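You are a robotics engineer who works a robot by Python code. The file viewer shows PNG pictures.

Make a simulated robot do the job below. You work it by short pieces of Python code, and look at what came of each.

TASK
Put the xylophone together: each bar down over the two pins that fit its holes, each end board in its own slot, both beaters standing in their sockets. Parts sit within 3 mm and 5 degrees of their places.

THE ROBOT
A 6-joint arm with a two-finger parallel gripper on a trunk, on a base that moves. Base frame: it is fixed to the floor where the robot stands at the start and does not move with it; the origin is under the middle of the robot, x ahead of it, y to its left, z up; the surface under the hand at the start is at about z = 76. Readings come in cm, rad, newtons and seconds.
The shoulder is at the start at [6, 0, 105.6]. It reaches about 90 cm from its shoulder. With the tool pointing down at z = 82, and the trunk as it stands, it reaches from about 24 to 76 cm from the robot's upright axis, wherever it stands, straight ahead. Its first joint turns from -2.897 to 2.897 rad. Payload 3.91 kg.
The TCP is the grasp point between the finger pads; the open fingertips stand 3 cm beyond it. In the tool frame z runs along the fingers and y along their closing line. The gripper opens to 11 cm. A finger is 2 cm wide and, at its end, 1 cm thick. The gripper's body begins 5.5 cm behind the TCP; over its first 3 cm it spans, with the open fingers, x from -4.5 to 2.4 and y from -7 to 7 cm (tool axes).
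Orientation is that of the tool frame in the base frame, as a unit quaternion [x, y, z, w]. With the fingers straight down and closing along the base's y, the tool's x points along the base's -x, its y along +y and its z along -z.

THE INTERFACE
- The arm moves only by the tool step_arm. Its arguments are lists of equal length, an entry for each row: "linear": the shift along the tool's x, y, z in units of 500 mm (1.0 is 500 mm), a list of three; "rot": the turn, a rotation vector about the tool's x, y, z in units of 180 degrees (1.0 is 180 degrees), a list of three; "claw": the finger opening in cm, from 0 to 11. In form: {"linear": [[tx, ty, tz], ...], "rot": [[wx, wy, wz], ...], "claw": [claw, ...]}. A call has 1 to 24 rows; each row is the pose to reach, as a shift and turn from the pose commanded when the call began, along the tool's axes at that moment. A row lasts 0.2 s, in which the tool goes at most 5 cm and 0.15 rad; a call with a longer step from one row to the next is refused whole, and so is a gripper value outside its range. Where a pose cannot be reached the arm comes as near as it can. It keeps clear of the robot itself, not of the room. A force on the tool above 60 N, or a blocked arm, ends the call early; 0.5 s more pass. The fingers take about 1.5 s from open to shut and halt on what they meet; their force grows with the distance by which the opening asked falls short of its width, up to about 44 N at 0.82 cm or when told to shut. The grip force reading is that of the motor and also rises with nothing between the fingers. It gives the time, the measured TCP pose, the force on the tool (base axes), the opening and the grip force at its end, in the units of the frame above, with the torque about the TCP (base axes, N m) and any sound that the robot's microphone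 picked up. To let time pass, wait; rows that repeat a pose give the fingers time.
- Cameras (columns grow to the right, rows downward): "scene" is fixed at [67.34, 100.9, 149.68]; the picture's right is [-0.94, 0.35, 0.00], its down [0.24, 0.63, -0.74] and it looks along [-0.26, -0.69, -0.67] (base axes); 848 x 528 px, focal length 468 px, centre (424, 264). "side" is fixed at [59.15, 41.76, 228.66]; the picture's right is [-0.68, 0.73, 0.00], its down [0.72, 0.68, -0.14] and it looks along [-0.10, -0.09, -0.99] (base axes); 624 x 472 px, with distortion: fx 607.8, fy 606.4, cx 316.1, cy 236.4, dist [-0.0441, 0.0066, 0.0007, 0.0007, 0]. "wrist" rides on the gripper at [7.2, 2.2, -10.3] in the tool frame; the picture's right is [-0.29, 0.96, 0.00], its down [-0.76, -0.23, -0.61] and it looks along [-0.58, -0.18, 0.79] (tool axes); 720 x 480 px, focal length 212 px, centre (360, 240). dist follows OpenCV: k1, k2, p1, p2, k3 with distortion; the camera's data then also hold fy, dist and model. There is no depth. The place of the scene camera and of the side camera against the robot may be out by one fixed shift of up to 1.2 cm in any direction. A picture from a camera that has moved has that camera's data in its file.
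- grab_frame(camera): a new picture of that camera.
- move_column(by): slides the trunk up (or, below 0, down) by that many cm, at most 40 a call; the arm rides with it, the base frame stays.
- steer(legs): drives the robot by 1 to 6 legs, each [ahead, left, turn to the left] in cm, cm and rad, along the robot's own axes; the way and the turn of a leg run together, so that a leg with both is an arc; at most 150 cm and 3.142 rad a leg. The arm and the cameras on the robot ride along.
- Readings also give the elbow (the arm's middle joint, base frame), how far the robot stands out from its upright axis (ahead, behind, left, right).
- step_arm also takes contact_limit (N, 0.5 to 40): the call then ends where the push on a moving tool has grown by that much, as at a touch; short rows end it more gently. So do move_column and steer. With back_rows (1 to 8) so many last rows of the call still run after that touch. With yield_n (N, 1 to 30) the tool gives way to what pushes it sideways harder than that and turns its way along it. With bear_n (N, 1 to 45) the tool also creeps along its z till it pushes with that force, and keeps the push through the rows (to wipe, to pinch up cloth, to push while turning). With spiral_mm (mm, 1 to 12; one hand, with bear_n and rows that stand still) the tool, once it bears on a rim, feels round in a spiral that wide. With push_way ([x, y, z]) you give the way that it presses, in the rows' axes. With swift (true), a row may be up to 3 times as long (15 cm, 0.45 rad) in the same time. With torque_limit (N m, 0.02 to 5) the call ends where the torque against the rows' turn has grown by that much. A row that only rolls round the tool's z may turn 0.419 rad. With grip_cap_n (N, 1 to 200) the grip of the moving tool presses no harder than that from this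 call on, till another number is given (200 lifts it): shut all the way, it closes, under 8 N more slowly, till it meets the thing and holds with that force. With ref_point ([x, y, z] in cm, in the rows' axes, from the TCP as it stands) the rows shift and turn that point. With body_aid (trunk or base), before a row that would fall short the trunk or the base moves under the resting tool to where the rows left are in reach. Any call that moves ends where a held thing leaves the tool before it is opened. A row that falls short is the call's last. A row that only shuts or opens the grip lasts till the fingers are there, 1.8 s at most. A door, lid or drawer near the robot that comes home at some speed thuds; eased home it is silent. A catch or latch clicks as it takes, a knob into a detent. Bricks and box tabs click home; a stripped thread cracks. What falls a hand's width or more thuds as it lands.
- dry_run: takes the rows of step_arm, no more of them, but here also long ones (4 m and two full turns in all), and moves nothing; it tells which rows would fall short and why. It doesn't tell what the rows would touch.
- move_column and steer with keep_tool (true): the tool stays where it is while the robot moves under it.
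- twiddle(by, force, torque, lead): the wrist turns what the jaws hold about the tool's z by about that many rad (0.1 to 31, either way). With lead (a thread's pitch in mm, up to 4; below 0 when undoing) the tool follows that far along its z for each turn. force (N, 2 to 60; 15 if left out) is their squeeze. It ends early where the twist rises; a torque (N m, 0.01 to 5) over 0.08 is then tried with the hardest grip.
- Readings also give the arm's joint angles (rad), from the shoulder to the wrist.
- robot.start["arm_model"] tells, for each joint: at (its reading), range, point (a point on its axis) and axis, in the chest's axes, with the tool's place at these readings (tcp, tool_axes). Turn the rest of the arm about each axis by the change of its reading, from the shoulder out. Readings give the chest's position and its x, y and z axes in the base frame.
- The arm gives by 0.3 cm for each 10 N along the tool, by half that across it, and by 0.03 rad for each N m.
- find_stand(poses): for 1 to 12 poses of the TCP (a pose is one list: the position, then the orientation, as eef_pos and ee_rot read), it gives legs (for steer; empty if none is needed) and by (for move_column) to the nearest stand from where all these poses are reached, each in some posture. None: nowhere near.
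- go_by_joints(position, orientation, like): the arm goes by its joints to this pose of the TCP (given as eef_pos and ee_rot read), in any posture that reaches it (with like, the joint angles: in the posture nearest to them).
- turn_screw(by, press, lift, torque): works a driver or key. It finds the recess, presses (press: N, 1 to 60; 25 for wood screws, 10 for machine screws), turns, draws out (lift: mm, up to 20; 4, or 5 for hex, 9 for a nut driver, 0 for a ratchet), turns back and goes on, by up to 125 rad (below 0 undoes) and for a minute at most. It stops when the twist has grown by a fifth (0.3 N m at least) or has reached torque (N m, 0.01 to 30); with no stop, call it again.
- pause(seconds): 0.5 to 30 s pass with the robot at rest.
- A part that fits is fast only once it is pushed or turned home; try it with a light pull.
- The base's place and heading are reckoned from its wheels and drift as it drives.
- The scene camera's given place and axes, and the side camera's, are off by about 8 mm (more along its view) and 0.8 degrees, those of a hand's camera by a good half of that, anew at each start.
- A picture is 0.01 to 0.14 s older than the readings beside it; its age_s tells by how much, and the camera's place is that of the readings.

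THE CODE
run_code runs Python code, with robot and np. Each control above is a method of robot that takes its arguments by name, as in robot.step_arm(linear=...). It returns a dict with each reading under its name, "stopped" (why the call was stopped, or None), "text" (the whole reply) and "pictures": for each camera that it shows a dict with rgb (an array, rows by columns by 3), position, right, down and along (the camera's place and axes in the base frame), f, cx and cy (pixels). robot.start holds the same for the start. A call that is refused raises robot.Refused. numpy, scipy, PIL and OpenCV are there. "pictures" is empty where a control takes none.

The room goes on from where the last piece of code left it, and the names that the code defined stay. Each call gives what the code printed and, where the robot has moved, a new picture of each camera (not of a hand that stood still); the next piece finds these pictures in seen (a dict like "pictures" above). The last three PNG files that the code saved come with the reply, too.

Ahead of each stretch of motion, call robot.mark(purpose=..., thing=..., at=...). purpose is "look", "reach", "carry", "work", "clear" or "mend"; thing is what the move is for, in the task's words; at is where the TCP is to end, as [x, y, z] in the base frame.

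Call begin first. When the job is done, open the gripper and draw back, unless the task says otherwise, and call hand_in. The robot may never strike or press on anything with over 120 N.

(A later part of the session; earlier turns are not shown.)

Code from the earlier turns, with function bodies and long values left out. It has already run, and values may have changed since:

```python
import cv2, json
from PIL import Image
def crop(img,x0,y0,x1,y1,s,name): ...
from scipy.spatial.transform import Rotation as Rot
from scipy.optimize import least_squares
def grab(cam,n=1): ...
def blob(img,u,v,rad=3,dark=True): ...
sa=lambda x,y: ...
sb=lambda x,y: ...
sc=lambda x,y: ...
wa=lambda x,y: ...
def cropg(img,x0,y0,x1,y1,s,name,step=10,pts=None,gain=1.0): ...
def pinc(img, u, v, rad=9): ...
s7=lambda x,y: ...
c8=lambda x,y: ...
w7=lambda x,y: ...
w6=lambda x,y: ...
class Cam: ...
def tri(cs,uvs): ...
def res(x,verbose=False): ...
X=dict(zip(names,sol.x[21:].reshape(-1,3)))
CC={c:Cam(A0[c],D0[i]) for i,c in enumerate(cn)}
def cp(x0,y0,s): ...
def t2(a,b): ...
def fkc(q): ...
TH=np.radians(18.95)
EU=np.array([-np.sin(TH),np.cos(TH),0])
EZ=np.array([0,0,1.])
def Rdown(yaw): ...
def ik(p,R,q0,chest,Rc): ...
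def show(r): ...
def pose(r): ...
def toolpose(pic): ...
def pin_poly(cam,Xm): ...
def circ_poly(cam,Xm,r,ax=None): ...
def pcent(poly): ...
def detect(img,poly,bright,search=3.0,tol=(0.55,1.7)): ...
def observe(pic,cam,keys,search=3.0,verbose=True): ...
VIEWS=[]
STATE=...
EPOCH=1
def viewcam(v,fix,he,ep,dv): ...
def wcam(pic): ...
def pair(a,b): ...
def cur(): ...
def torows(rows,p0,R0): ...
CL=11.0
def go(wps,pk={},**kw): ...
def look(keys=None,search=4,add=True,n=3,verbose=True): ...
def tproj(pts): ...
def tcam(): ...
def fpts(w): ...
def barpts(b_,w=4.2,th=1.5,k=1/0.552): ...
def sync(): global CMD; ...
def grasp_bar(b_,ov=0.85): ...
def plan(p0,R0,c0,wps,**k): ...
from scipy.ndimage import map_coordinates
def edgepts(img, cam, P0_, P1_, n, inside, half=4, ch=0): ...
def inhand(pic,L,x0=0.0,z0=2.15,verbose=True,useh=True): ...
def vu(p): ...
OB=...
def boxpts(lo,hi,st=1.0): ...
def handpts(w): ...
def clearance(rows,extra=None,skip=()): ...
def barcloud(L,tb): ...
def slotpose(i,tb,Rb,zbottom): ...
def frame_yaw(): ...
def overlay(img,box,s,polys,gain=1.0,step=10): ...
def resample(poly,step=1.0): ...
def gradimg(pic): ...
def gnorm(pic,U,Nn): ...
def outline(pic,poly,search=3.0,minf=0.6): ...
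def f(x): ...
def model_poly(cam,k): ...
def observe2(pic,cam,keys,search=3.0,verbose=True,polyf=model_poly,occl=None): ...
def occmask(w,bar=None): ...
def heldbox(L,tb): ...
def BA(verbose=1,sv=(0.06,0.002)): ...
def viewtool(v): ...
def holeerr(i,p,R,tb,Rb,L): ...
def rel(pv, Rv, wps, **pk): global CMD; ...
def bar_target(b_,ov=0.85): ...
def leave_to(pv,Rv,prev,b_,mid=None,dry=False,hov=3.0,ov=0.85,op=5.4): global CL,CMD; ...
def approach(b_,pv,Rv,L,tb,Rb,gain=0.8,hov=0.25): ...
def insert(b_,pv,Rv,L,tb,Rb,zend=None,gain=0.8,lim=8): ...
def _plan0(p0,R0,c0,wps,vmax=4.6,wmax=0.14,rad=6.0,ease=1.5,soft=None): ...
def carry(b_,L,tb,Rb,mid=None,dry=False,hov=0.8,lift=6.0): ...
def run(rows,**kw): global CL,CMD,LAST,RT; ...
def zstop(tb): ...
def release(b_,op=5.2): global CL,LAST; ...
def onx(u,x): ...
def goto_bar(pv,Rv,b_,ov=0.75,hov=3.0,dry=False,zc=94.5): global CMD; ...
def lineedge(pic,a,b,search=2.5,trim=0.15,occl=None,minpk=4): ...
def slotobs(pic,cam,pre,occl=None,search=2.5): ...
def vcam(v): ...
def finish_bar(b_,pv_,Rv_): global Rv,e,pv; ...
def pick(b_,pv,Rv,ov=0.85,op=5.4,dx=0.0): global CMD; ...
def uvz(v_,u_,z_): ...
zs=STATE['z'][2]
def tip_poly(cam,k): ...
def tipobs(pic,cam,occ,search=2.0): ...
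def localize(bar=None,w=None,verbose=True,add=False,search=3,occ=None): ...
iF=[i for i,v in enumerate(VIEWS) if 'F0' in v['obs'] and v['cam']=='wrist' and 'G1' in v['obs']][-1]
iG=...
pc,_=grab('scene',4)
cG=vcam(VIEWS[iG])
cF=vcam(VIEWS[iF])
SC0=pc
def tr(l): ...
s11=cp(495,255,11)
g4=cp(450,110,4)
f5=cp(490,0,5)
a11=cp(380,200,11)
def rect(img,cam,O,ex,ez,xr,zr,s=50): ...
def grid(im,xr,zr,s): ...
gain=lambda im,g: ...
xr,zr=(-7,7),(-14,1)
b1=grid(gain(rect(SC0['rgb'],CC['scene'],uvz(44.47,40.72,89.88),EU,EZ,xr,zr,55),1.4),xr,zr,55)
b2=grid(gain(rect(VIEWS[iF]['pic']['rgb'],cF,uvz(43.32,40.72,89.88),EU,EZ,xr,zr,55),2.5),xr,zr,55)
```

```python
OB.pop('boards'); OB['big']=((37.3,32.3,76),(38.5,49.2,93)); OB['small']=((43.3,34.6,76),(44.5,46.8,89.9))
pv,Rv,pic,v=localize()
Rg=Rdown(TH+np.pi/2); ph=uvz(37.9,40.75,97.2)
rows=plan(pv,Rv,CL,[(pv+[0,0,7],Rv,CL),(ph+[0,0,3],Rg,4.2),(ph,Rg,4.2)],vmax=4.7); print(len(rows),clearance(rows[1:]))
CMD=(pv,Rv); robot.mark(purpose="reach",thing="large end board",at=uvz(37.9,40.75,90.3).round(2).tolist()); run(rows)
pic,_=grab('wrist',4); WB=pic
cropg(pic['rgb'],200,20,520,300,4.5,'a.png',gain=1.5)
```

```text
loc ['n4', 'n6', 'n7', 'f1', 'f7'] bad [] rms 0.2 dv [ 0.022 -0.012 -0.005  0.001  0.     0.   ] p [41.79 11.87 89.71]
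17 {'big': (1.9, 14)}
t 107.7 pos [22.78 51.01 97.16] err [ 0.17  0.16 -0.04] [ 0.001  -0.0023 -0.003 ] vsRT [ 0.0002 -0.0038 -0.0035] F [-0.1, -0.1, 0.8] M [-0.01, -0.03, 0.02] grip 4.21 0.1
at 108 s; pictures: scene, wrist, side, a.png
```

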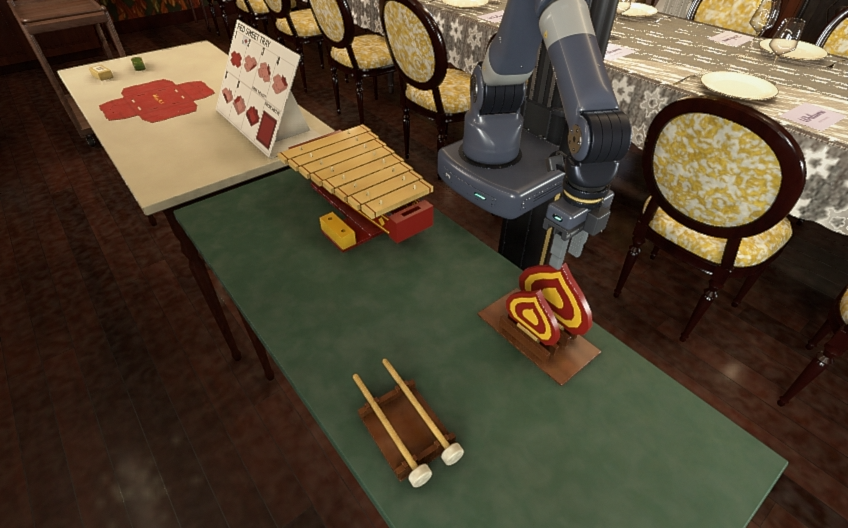

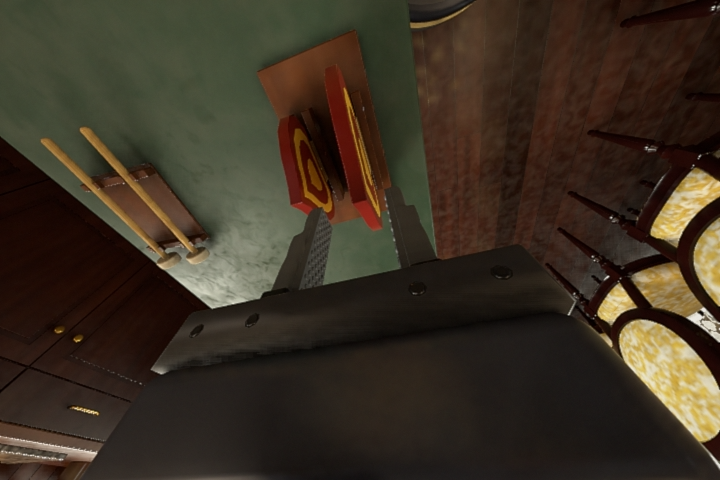

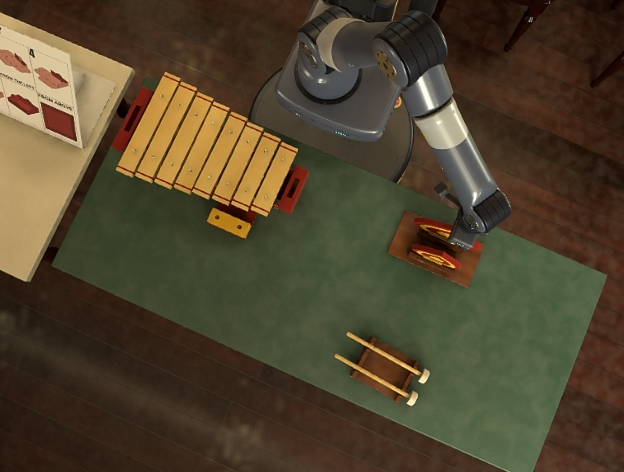

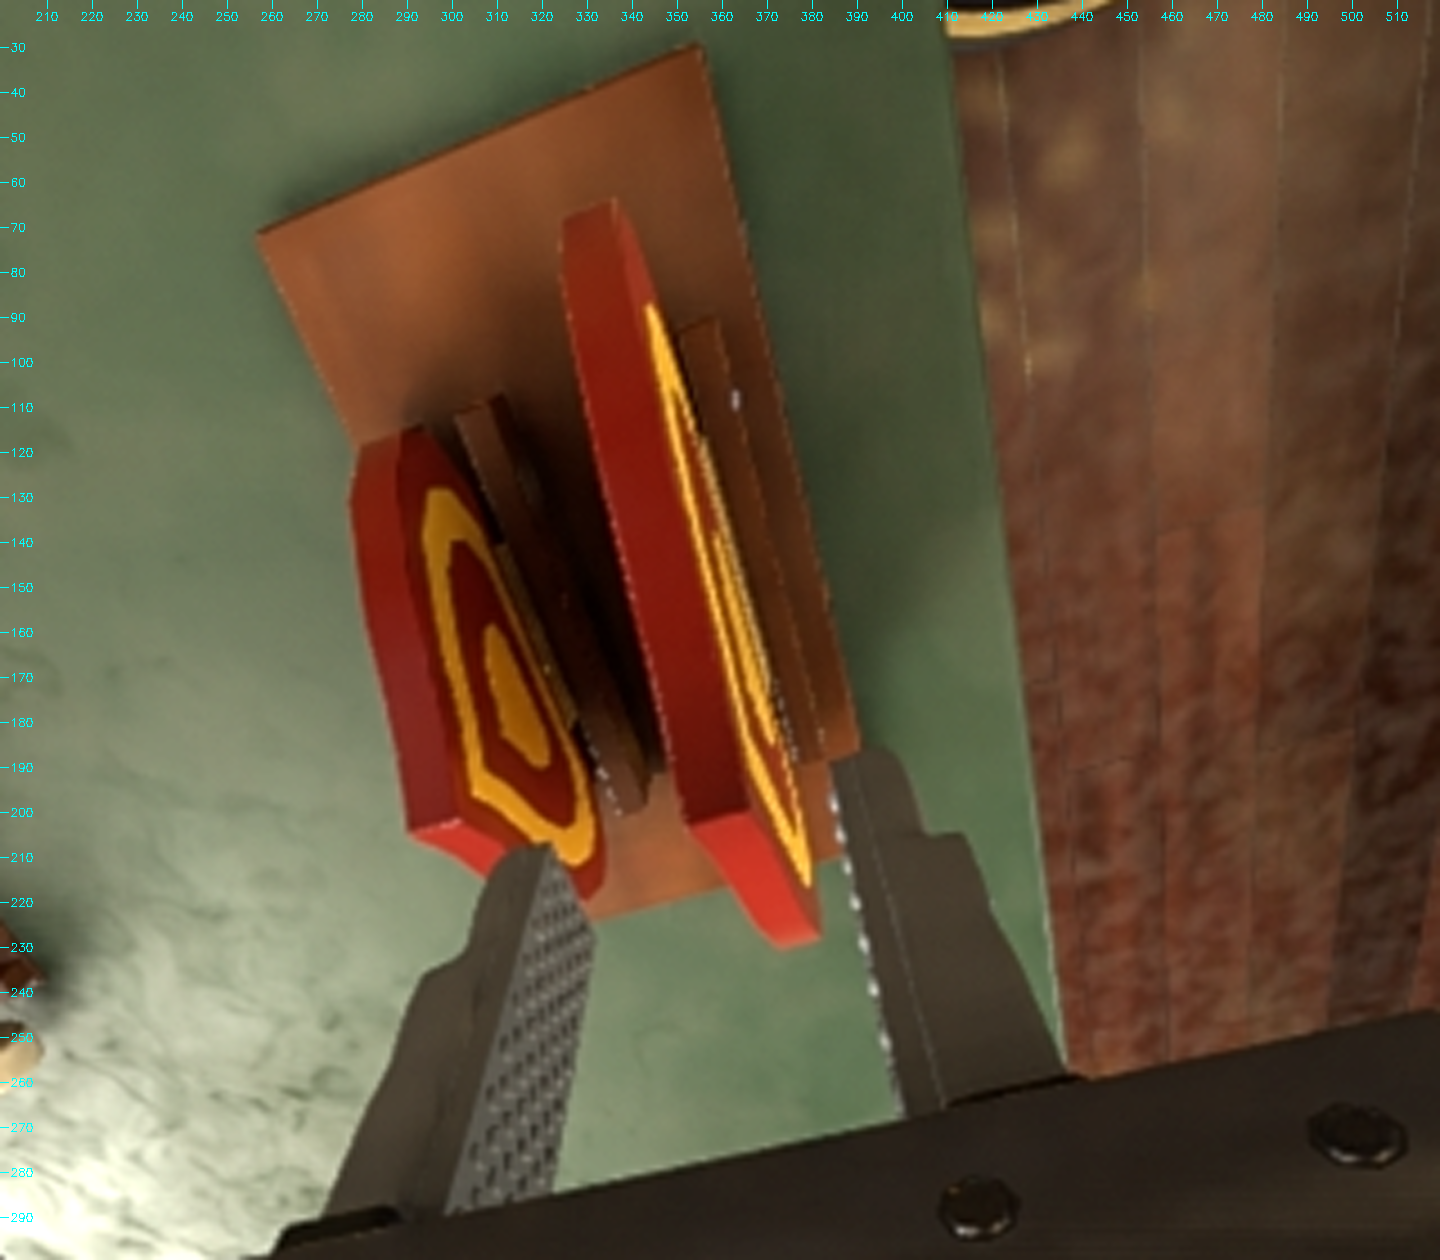

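```python
def pnp(pic,pairs,sig=0.4):
    v=dict(cam='wrist',pic=pic,obs={},epoch=EPOCH); P=np.array([p for p,u in pairs]); U=np.array([u for p,u in pairs])
    def f(d): return np.concatenate([((viewcam(v,None,STATE['he'],None,d).proj(P)-U)/sig).ravel(),d[:3]/0.07,d[3:]/0.002])
    so=least_squares(f,np.zeros(6),loss='soft_l1',f_scale=1.5); v['dv']=so.x; print('pnp',(so.fun[:-6]*sig).round(1),so.x.round(3)); return v
w=cp(200,20,4.5)
vB=pnp(WB,[(uvz(46.83,29.89,76.46),w(255,233)),(uvz(34.97,29.92,76.46),w(703,43)),(uvz(38.46,40.74,92.98),w(688,828)),(uvz(37.33,40.74,92.98),w(750,812)),(uvz(44.42,40.72,89.88),w(408,833)),(uvz(43.25,40.72,89.88),w(460,820))])
cB=vcam(vB); pv,Rv=viewtool(vB); print(vu(pv))
print('big apex f',tr([(cB,w(688,828)),(CC['side'],a11(820,335)),(CC['scene'],s11(735,113))]),'b',tr([(cB,w(750,812)),(CC['side'],a11(848,285)),(CC['scene'],s11(777,86))]))
print('small apex f',tr([(cB,w(408,833)),(CC['side'],a11(683,612)),(CC['scene'],s11(447,415))]),'b',tr([(cB,w(460,820)),(CC['side'],a11(706,562)),(CC['scene'],s11(503,380))]))
print('big widest f',tr([(cB,w(563,218)),(cG,g4(997,441)),(cF,f5(1043,575))]))
print('big widest b',vu(cB.onz(w(615,197),83.7)).round(2),vu(cB.onz(w(563,218),83.7)).round(2))
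print('small widest',vu(cB.onz(w(360,447),82.7)).round(2),vu(cB.onz(w(403,430),82.7)).round(2))
```

```text
pnp [-0.3  0.5 -0.   0.1 -0.7  0.2  0.2 -0.3  0.2 -0.1  0.3 -0.6] [-0.021 -0.164  0.098 -0.001  0.    -0.001]
[38.1079767  40.77873452 96.98346572]
big apex f (array([38.44, 40.72, 92.97]), [[-0.5, -0.2], [0.2, -0.1], [-0.1, 0.0]]) b (array([37.34, 40.77, 92.98]), [[0.2, 0.1], [-0.3, 0.1], [0.2, -0.0]])
small apex f (array([44.44, 40.71, 89.88]), [[-0.0, -0.2], [-0.3, 0.2], [0.6, -0.1]]) b (array([43.25, 40.75, 89.95]), [[0.3, 0.1], [-0.2, 0.1], [0.2, -0.1]])
big widest f (array([38.47, 32.31, 83.65]), [[-0.5, 0.2], [0.9, 0.5], [-1.2, -1.1]])
big widest b [37.36 32.32 83.7 ] [38.41 32.32 83.7 ]
small widest [44.43 34.62 82.7 ] [43.35 34.6  82.7 ]
at 108 s; pictures: none, as the robot has not moved
```

```python
pg=uvz(37.89,40.745,90.3); pc_=pg.copy(); pc_[:2]=pv[:2]+0.8*(pg-pv)[:2]
rows=rel(pv,Rv,[(pc_,Rg,2.6)],vmax=2.0,ease=1.5)+[(pc_,Rg,0.0)]
run(rows)
pic,_=grab('wrist',4); WB2=pic
cropg(pic['rgb'],200,0,520,300,4.5,'a.png',gain=1.5)
```

```text
t 109.5 pos [22.45 50.86 90.82] err [-0.2  -0.    0.52] [ 0.0011  0.004  -0.0006] vsRT [ 0.0018  0.0005 -0.0021] F [1.1, -0.4, 0.6] M [0.0, -0.09, 0.0] grip 1.21 44.1
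at 110 s; pictures: scene, wrist, side, a.png
```

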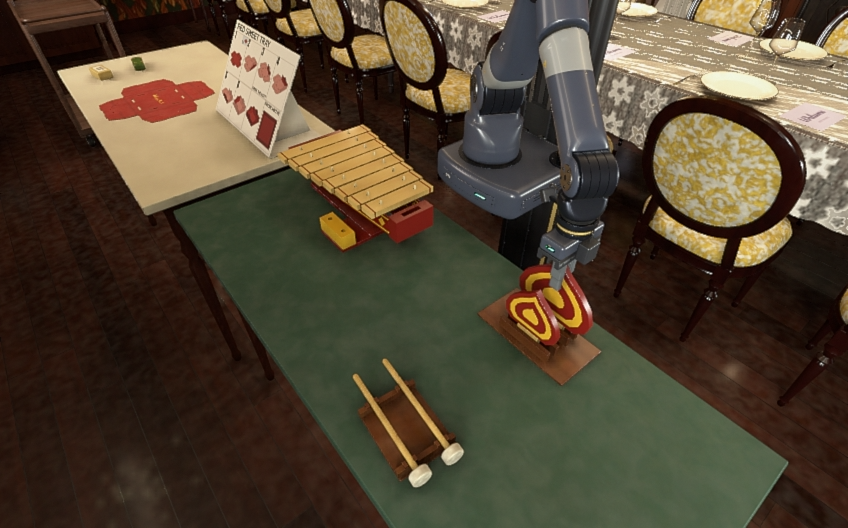

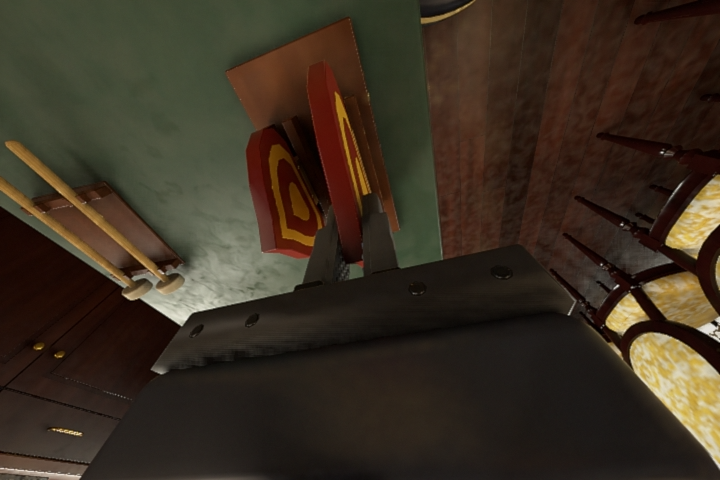

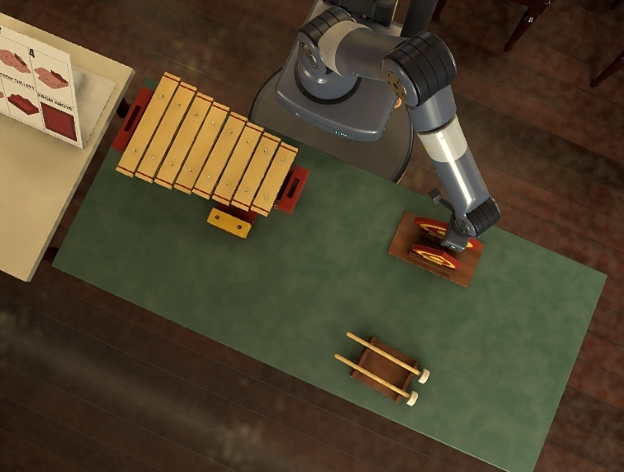

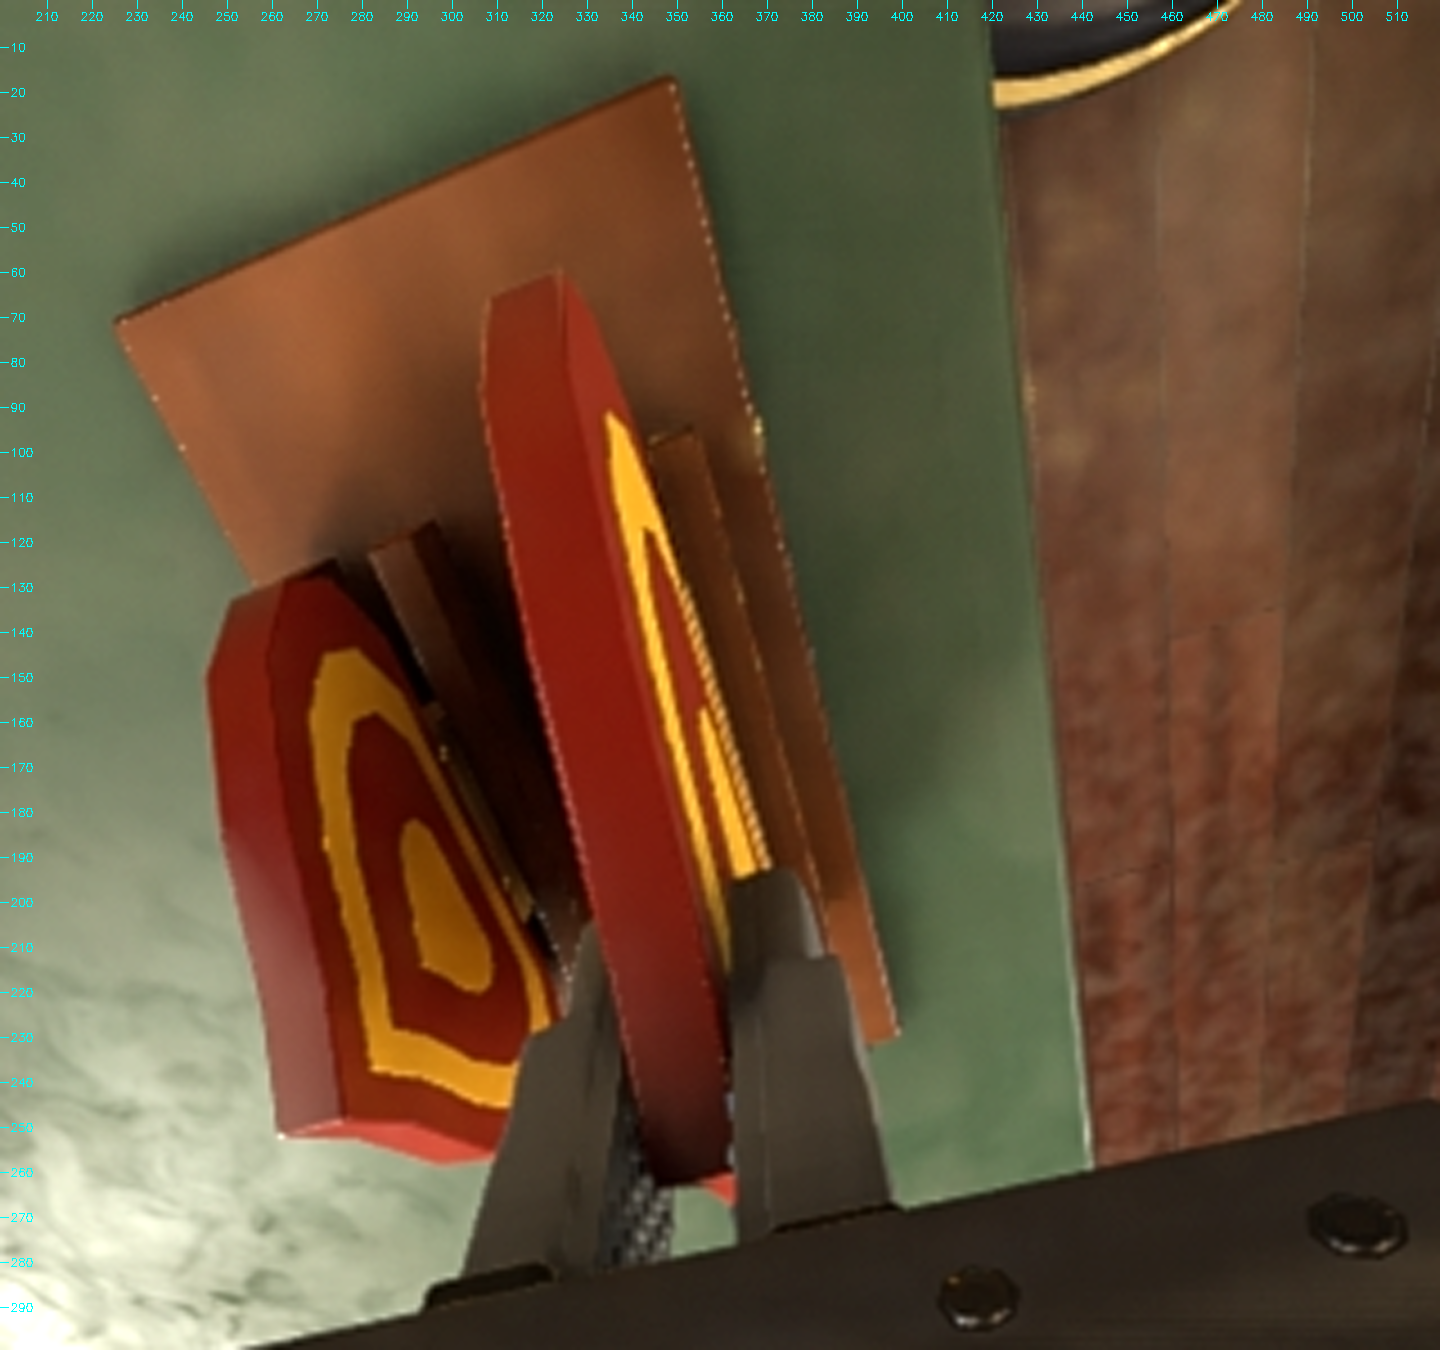

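```python
w=cp(200,0,4.5)
vB2=pnp(WB2,[(uvz(46.83,29.89,76.46),w(114,321)),(uvz(34.97,29.92,76.46),w(675,77)),(uvz(44.44,40.73,89.9),w(278,1136)),(uvz(43.26,40.73,89.92),w(345,1120)),(uvz(44.43,34.62,82.7),w(232,603)),(uvz(43.35,34.6,82.7),w(285,582))])
pv,Rv=viewtool(vB2); c2=vcam(vB2); print(vu(pv))
print('widest',vu(c2.onz(w(489,298),83.68)).round(2),vu(c2.onz(w(562,268),83.68)).round(2),'apex',vu(c2.onz(w(655,1185),92.98)).round(2))
tc=tcam()
def T_(pw): return Rv.T@(pw-pv)
print('in tool: apex',T_(uvz(37.89,40.745,92.98)).round(2),'tenon bottom',T_(uvz(37.89,40.745,76.46)).round(2),'widest',T_(uvz(37.89,32.32,83.68)).round(2))
zW=T_(uvz(37.89,32.32,83.68))[2]; zA=T_(uvz(37.89,40.745,92.98))[2]
print('seen in tool: widest',tc.onz(w(489,298),zW).round(2),tc.onz(w(562,268),zW).round(2),'apex',tc.onz(w(655,1185),zA).round(2))
```

```text
pnp [-0.6  1.   0.4  0.3 -0.1 -0.2  0.5 -0.4 -0.4 -0.1 -0.1 -0.2] [-0.042 -0.161  0.113 -0.001 -0.001 -0.001]
[37.78613597 40.75001776 90.63938638]
widest [38.27 32.3  83.68] [37.18 32.3  83.68] apex [38.27 40.62 92.98]
in tool: apex [-0.   -0.1  -2.34] tenon bottom [ 0.05 -0.13 14.18] widest [ 8.45 -0.12  6.93]
seen in tool: widest [ 8.47 -0.5   6.93] [8.47 0.59 6.93] apex [ 0.13 -0.48 -2.34]
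at 110 s; pictures: none, as the robot has not moved
```

```python
tT=np.array([0.05,0.03,14.18]); SL={'L':uvz(42.91,-40.635,zs),'M':uvz(42.87,2.585,zs)}
for pre in 'LM': SL[pre]=np.mean([X[pre+k] for k in('no','ni','fi','fo')],0); print(vu(SL[pre]))
robot.mark(purpose="carry",thing="large end board",at=(SL['L']+[0,0,11.05]).round(2).tolist())
run(rel(pv,Rv,[(pv+[0,0,7.5],Rv,None)],vmax=2.5,ease=1.5))
pic,_=grab('wrist',4); WB3=pic; SC1,_=grab('scene',6)
p,R=toolpose(pic)
cropg(pic['rgb'],280,40,420,280,6,'a.png',gain=1.6)
xr,zr=(-9,9),(-17.5,-5)
O=p+R@np.array([0.03,-0.55,-2.34])
Image.fromarray(grid(gain(rect(SC1['rgb'],CC['scene'],O,-R[:,0],-R[:,2],xr,zr,70),1.4),xr,zr,70)).save('b.png')
```

```text
[ 42.90739222 -40.63137487  84.99193546]
[42.87463859  2.58748896 84.99074685]
t 111.0 pos [22.58 51.02 98.11] err [ 0.08  0.2  -0.03] [-0.0024  0.0035 -0.0021] vsRT [ 0.      0.0024 -0.0039] F [-0.3, -0.6, -2.2] M [-0.03, -0.01, -0.04] grip 1.16 44.3
at 111 s; pictures: scene, wrist, side, a.png, b.png
```

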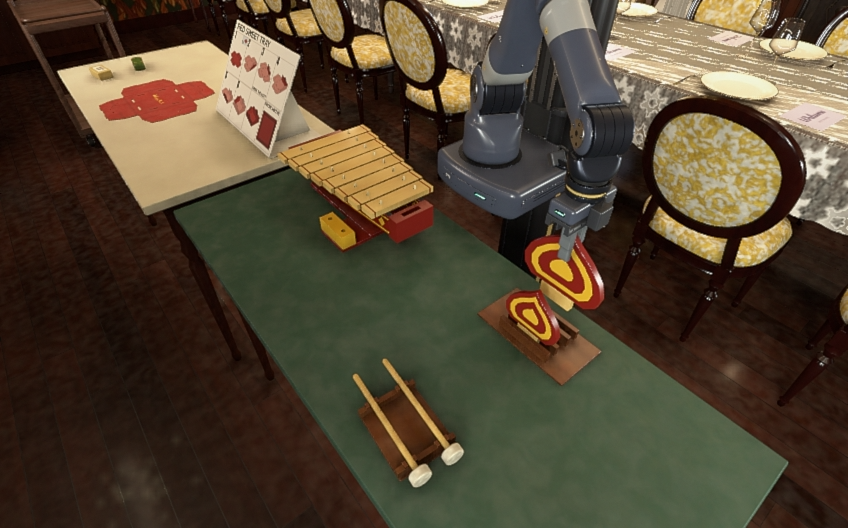

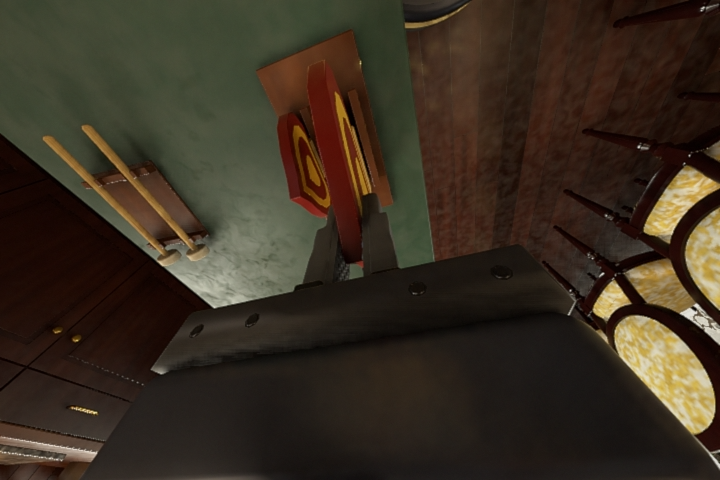

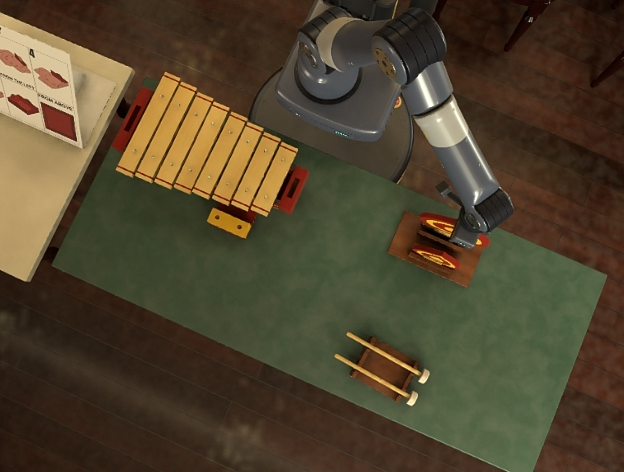

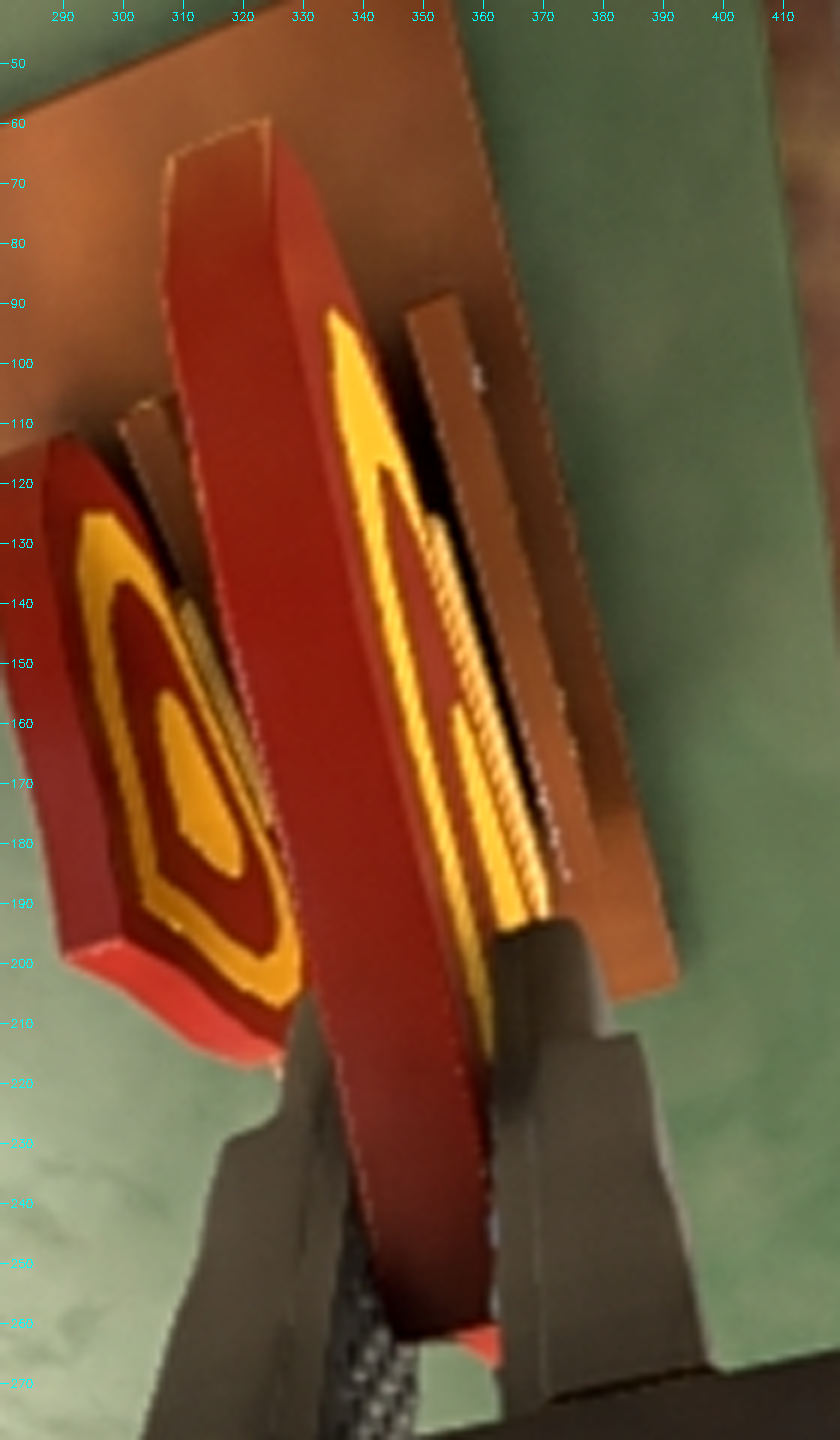

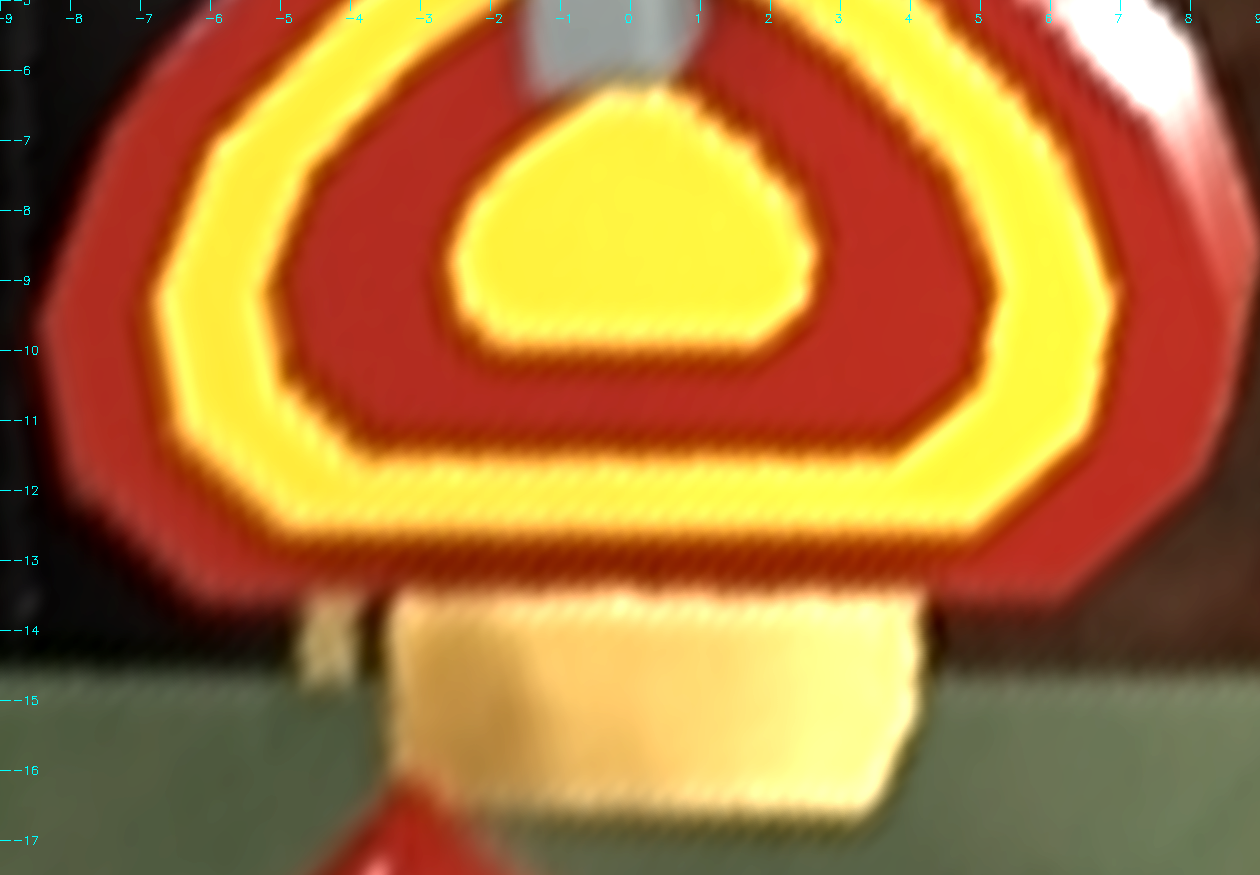

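```python
def tenon_edge(pic,hw,z):
    tc=tcam(); a=tc.proj([hw,0.58,z]); b=tc.proj([-hw*0.8,0.58,z]); d=(b-a)/np.linalg.norm(b-a); n=np.array([d[1],-d[0]])
    s=np.arange(-5,5.1,0.5); Q=a+np.outer(np.linspace(0.15,0.85,30),b-a)
    pr=[np.mean([map_coordinates(pic['f32'][...,ch],[(Q+x*n)[:,1],(Q+x*n)[:,0]],order=1).mean() for ch in(1,)]) for x in s]
    print('pred',a.round(1),b.round(1),'n',n.round(2),'px/cm',((tc.proj([0,1.58,z])-tc.proj([0,0.58,z]))@n).round(1)); print(np.array([s,np.round(pr)]).T.tolist())
tenon_edge(WB3,3.45,14.0)
def boardcloud(hw,zt,za): return np.vstack([boxpts((-hw,-0.6,za+5),(hw,0.6,zt-3.15)),boxpts((-3.5,-0.6,zt-3.15),(3.5,0.6,zt))])
OB.pop('big')
RS_=Rdown(frame_yaw()); ph=SL['L']+[0,0,1.0]-RS_@tT
p0,R0=CMD
rows=plan(p0,R0,CL,[(uvz(38.3,30,104.8),R0,None),(uvz(41.5,-12,104.8),RS_,None),(np.array([ph[0],ph[1],104.8]),RS_,None),(ph,RS_,None)],vmax=4.8,rad=5)
cl=clearance([(p0,R0,1.2)]+[(a,b,1.2) for a,b,c in rows],boardcloud(8.5,14.2,-2.3)); print(len(rows),cl)
assert len(rows)<=24 and all(v[0]>0.8 for v in cl.values())
run(rows)
def boardbox(hw,zt,za): return np.array([(x,y,z) for y in(-0.62,0.62) for x,z in((0,za),(hw,za+(zt-za)*0.56),(-hw,za+(zt-za)*0.56),(hw*.87,za+(zt-za)*0.42),(hw*.75,zt-3.1),(3.5,zt),(-3.5,zt))])
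pv,Rv,pic,v=localize(boardbox(8.5,14.2,-2.3))
print('tenon - slot',vu(pv+Rv@tT-SL['L']).round(2),Rot.from_matrix(Rv@RS_.T).as_rotvec().round(4))
cropg(pic['rgb'],280,30,720,280,3.5,'a.png',step=20,pts=list(v['obs'].values()))
```

```text
pred [352.6 126. ] [368.9 182.1] n [ 0.96 -0.28] px/cm 9.1
[[-5.0, 70.0], [-4.5, 65.0], [-4.0, 68.0], [-3.5, 81.0], [-3.0, 93.0], [-2.5, 97.0], [-2.0, 106.0], [-1.5, 117.0], [-1.0, 122.0], [-0.5, 117.0], [0.0, 95.0], [0.5, 64.0], [1.0, 34.0], [1.5, 12.0], [2.0, 4.0], [2.5, 9.0], [3.0, 22.0], [3.5, 38.0], [4.0, 50.0], [4.5, 51.0], [5.0, 48.0]]
25 {'frame': (0.9, 24), 'pins': (2.6, 20), 'bars': (1.9, 24)}
Traceback (most recent call last):
  File "code62", line 14, in <module>
    assert len(rows)<=24 and all(v[0]>0.8 for v in cl.values())
           ^^^^^^^^^^^^^^^^^^^^^^^^^^^^^^^^^^^^^^^^^^^^^^^^^^^^
AssertionError
at 111 s; pictures: none, as the robot has not moved
```

```python
tT=np.array([0.05,0.05,14.25]); ph=SL['L']+[0,0,1.0]-RS_@tT
rows=plan(p0,R0,CL,[(uvz(38.3,29,104.8),R0,None),(uvz(41.9,-22,104.8),RS_,None),(np.array([ph[0],ph[1],104.8]),RS_,None),(ph,RS_,None)],vmax=4.9,wmax=0.145,rad=5)
cl=clearance([(p0,R0,1.2)]+[(a,b,1.2) for a,b,c in rows],boardcloud(8.5,14.2,-2.3)); print(len(rows),cl)
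assert len(rows)<=24 and all(v[0]>0.8 for v in cl.values())
run(rows)
def boardbox(hw,zt,za): return np.array([(x,y,z) for y in(-0.62,0.62) for x,z in((0,za),(hw,za+(zt-za)*0.56),(-hw,za+(zt-za)*0.56),(hw*.87,za+(zt-za)*0.42),(hw*.75,zt-3.1),(3.5,zt),(-3.5,zt))])
pv,Rv,pic,v=localize(boardbox(8.5,14.2,-2.3))
print('tenon - slot',vu(pv+Rv@tT-SL['L']).round(2),Rot.from_matrix(Rv@RS_.T).as_rotvec().round(4))
cropg(pic['rgb'],280,30,720,280,3.5,'a.png',step=20,pts=list(v['obs'].values()))
```

```text
22 {'frame': (0.9, 21), 'pins': (2.7, 17), 'bars': (1.9, 21)}
t 116.3 pos [ 54.06 -24.35 100.15] err [ 0.22  0.18 -0.1 ] [0.0006 0.0045 0.0068] vsRT [-0.0011  0.002   0.006 ] F [-0.3, 0.6, -1.6] M [0.0, 0.03, -0.01] grip 1.16 44.4
loc ['n0', 'n1', 'n2', 'f1', 'f3', 'f4', 'f5'] bad [] rms 0.32 dv [-0.003  0.027  0.032 -0.001  0.001 -0.002] p [ 54.11 -24.33 100.14]
tenon - slot [0.26 0.12 0.9 ] [0.0006 0.0039 0.0091]
at 116 s; pictures: scene, wrist, side, a.png
```

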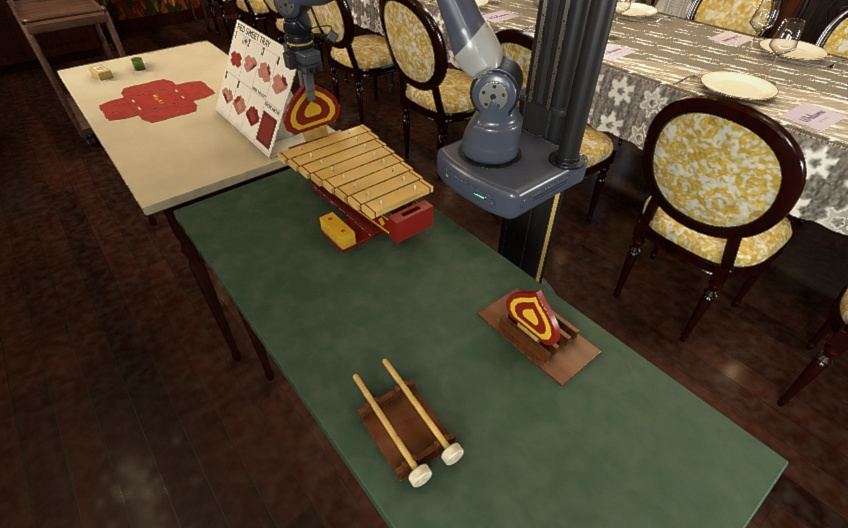

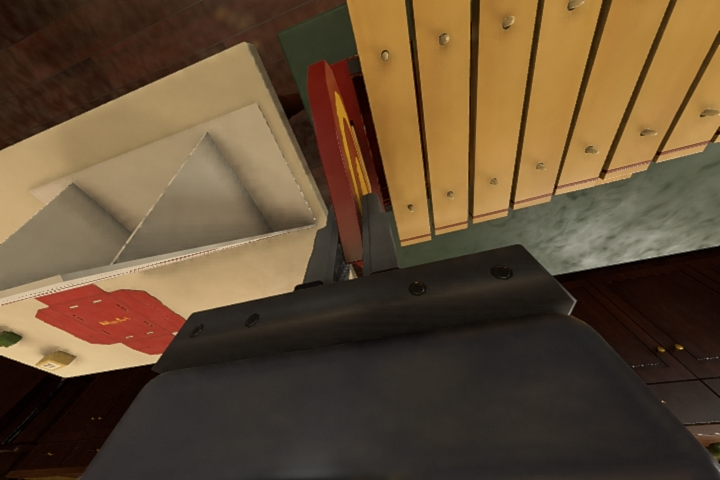

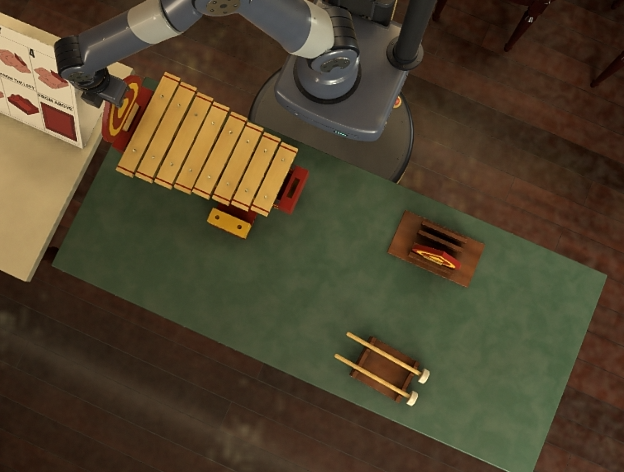

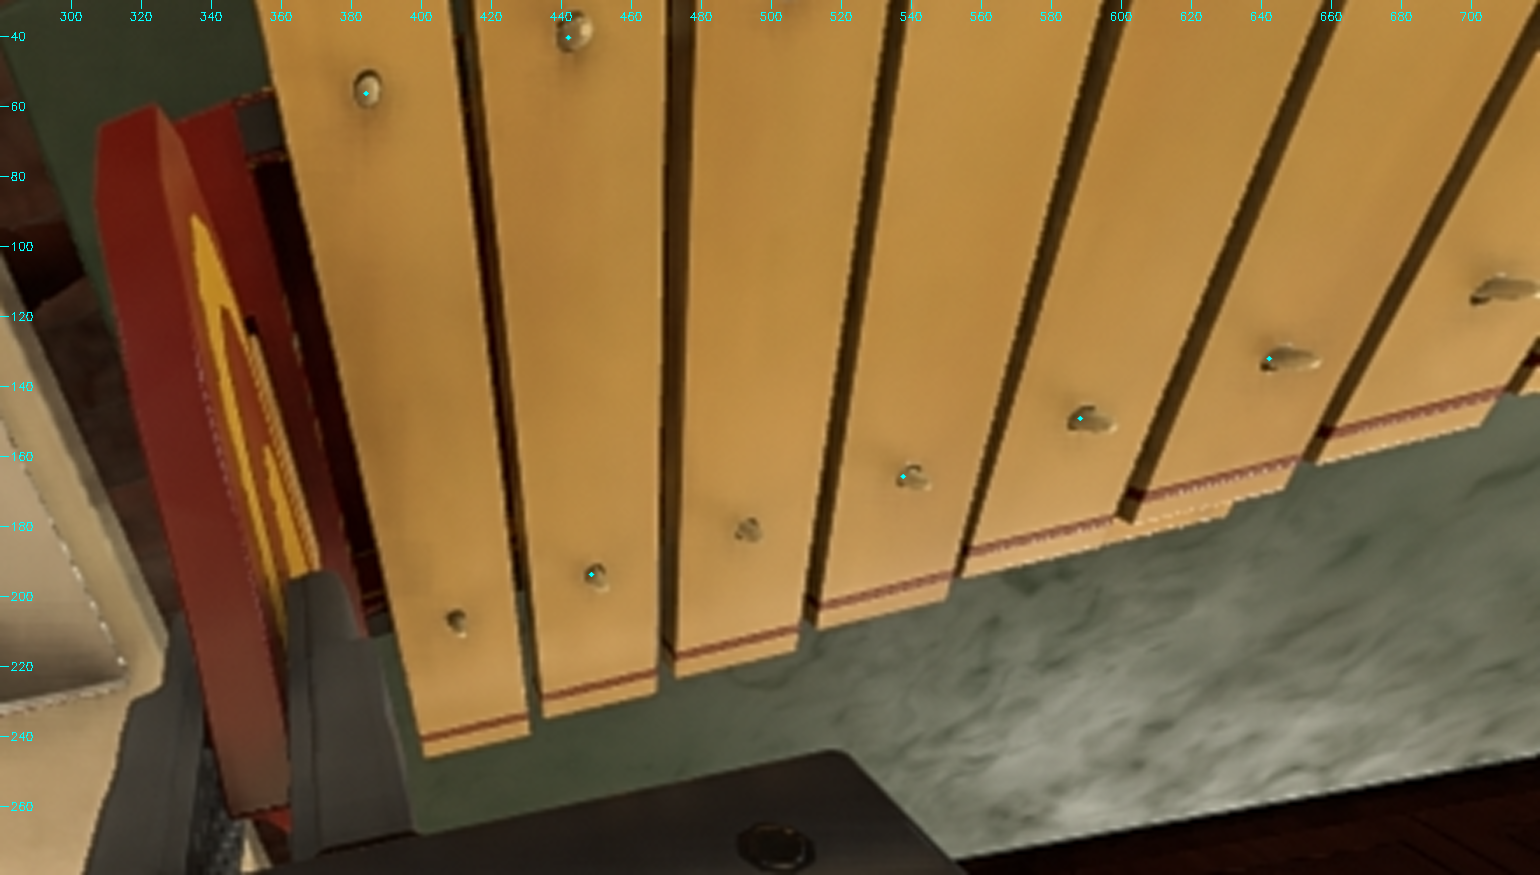

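```python
def slotview(pic,v,pre,hw,name):
    c=vcam(v); tc=tcam()
    polys=[np.array([c.proj(X[pre+k]) for k in('no','ni','fi','fo')])]
    u=tc.proj(tT+[hw,0.55,0]).astype(int)
    im=cropg(pic['rgb'],u[0]-20,u[1]-20,u[0]+30,u[1]+30,14,None,gain=1.8,pts=[tuple(q)+((0,255,255),) for q in polys[0]]+[tuple(tc.proj(tT+[hw,0.55,0]))+((0,255,0),)])
    return im
im1=slotview(pic,v,'L',3.45,None)
def tenon_move(pv,Rv,pre,dz,gain=0.8,vmax=0.5,**kw):
    tip=pv+Rv@tT; goal=SL[pre]+[0,0,dz]; goal[:2]=tip[:2]+gain*(goal-tip)[:2]
    Rt=Rot.from_rotvec(0.8*Rot.from_matrix(RS_@Rv.T).as_rotvec()).as_matrix()@Rv
    return run(rel(pv,Rv,[(goal-Rt@tT,Rt,None)],vmax=vmax,ease=1),**kw)
tenon_move(pv,Rv,'L',0.2,contact_limit=5)
pv,Rv,pic,v=localize(boardbox(8.5,14.2,-2.3))
print('tenon - slot',vu(pv+Rv@tT-SL['L']).round(2),Rot.from_matrix(Rv@RS_.T).as_rotvec().round(4))
Image.fromarray(np.hstack([im1,slotview(pic,v,'L',3.45,None)])).save('a.png')
pc,_=grab('side',4); cropg(pc['rgb'],95,65,175,155,12,'b.png',gain=1.3)
```

```text
t 117.3 pos [ 53.84 -24.68  99.62] err [-0.06 -0.19  0.18] [ 0.0003  0.0041 -0.004 ] vsRT [-0.0005  0.005   0.0028] F [-0.2, 0.3, -1.9] M [0.02, 0.02, -0.03] grip 1.16 43.7
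loc ['n0', 'n1', 'n2', 'f1', 'f2'] bad [] rms 0.26 dv [ 0.003  0.016  0.051 -0.001  0.    -0.001] p [ 53.89 -24.67  99.6 ]
tenon - slot [-0.06 -0.13  0.36] [ 0.0001  0.0042 -0.0016]
at 117 s; pictures: scene, wrist, side, a.png, b.png
```

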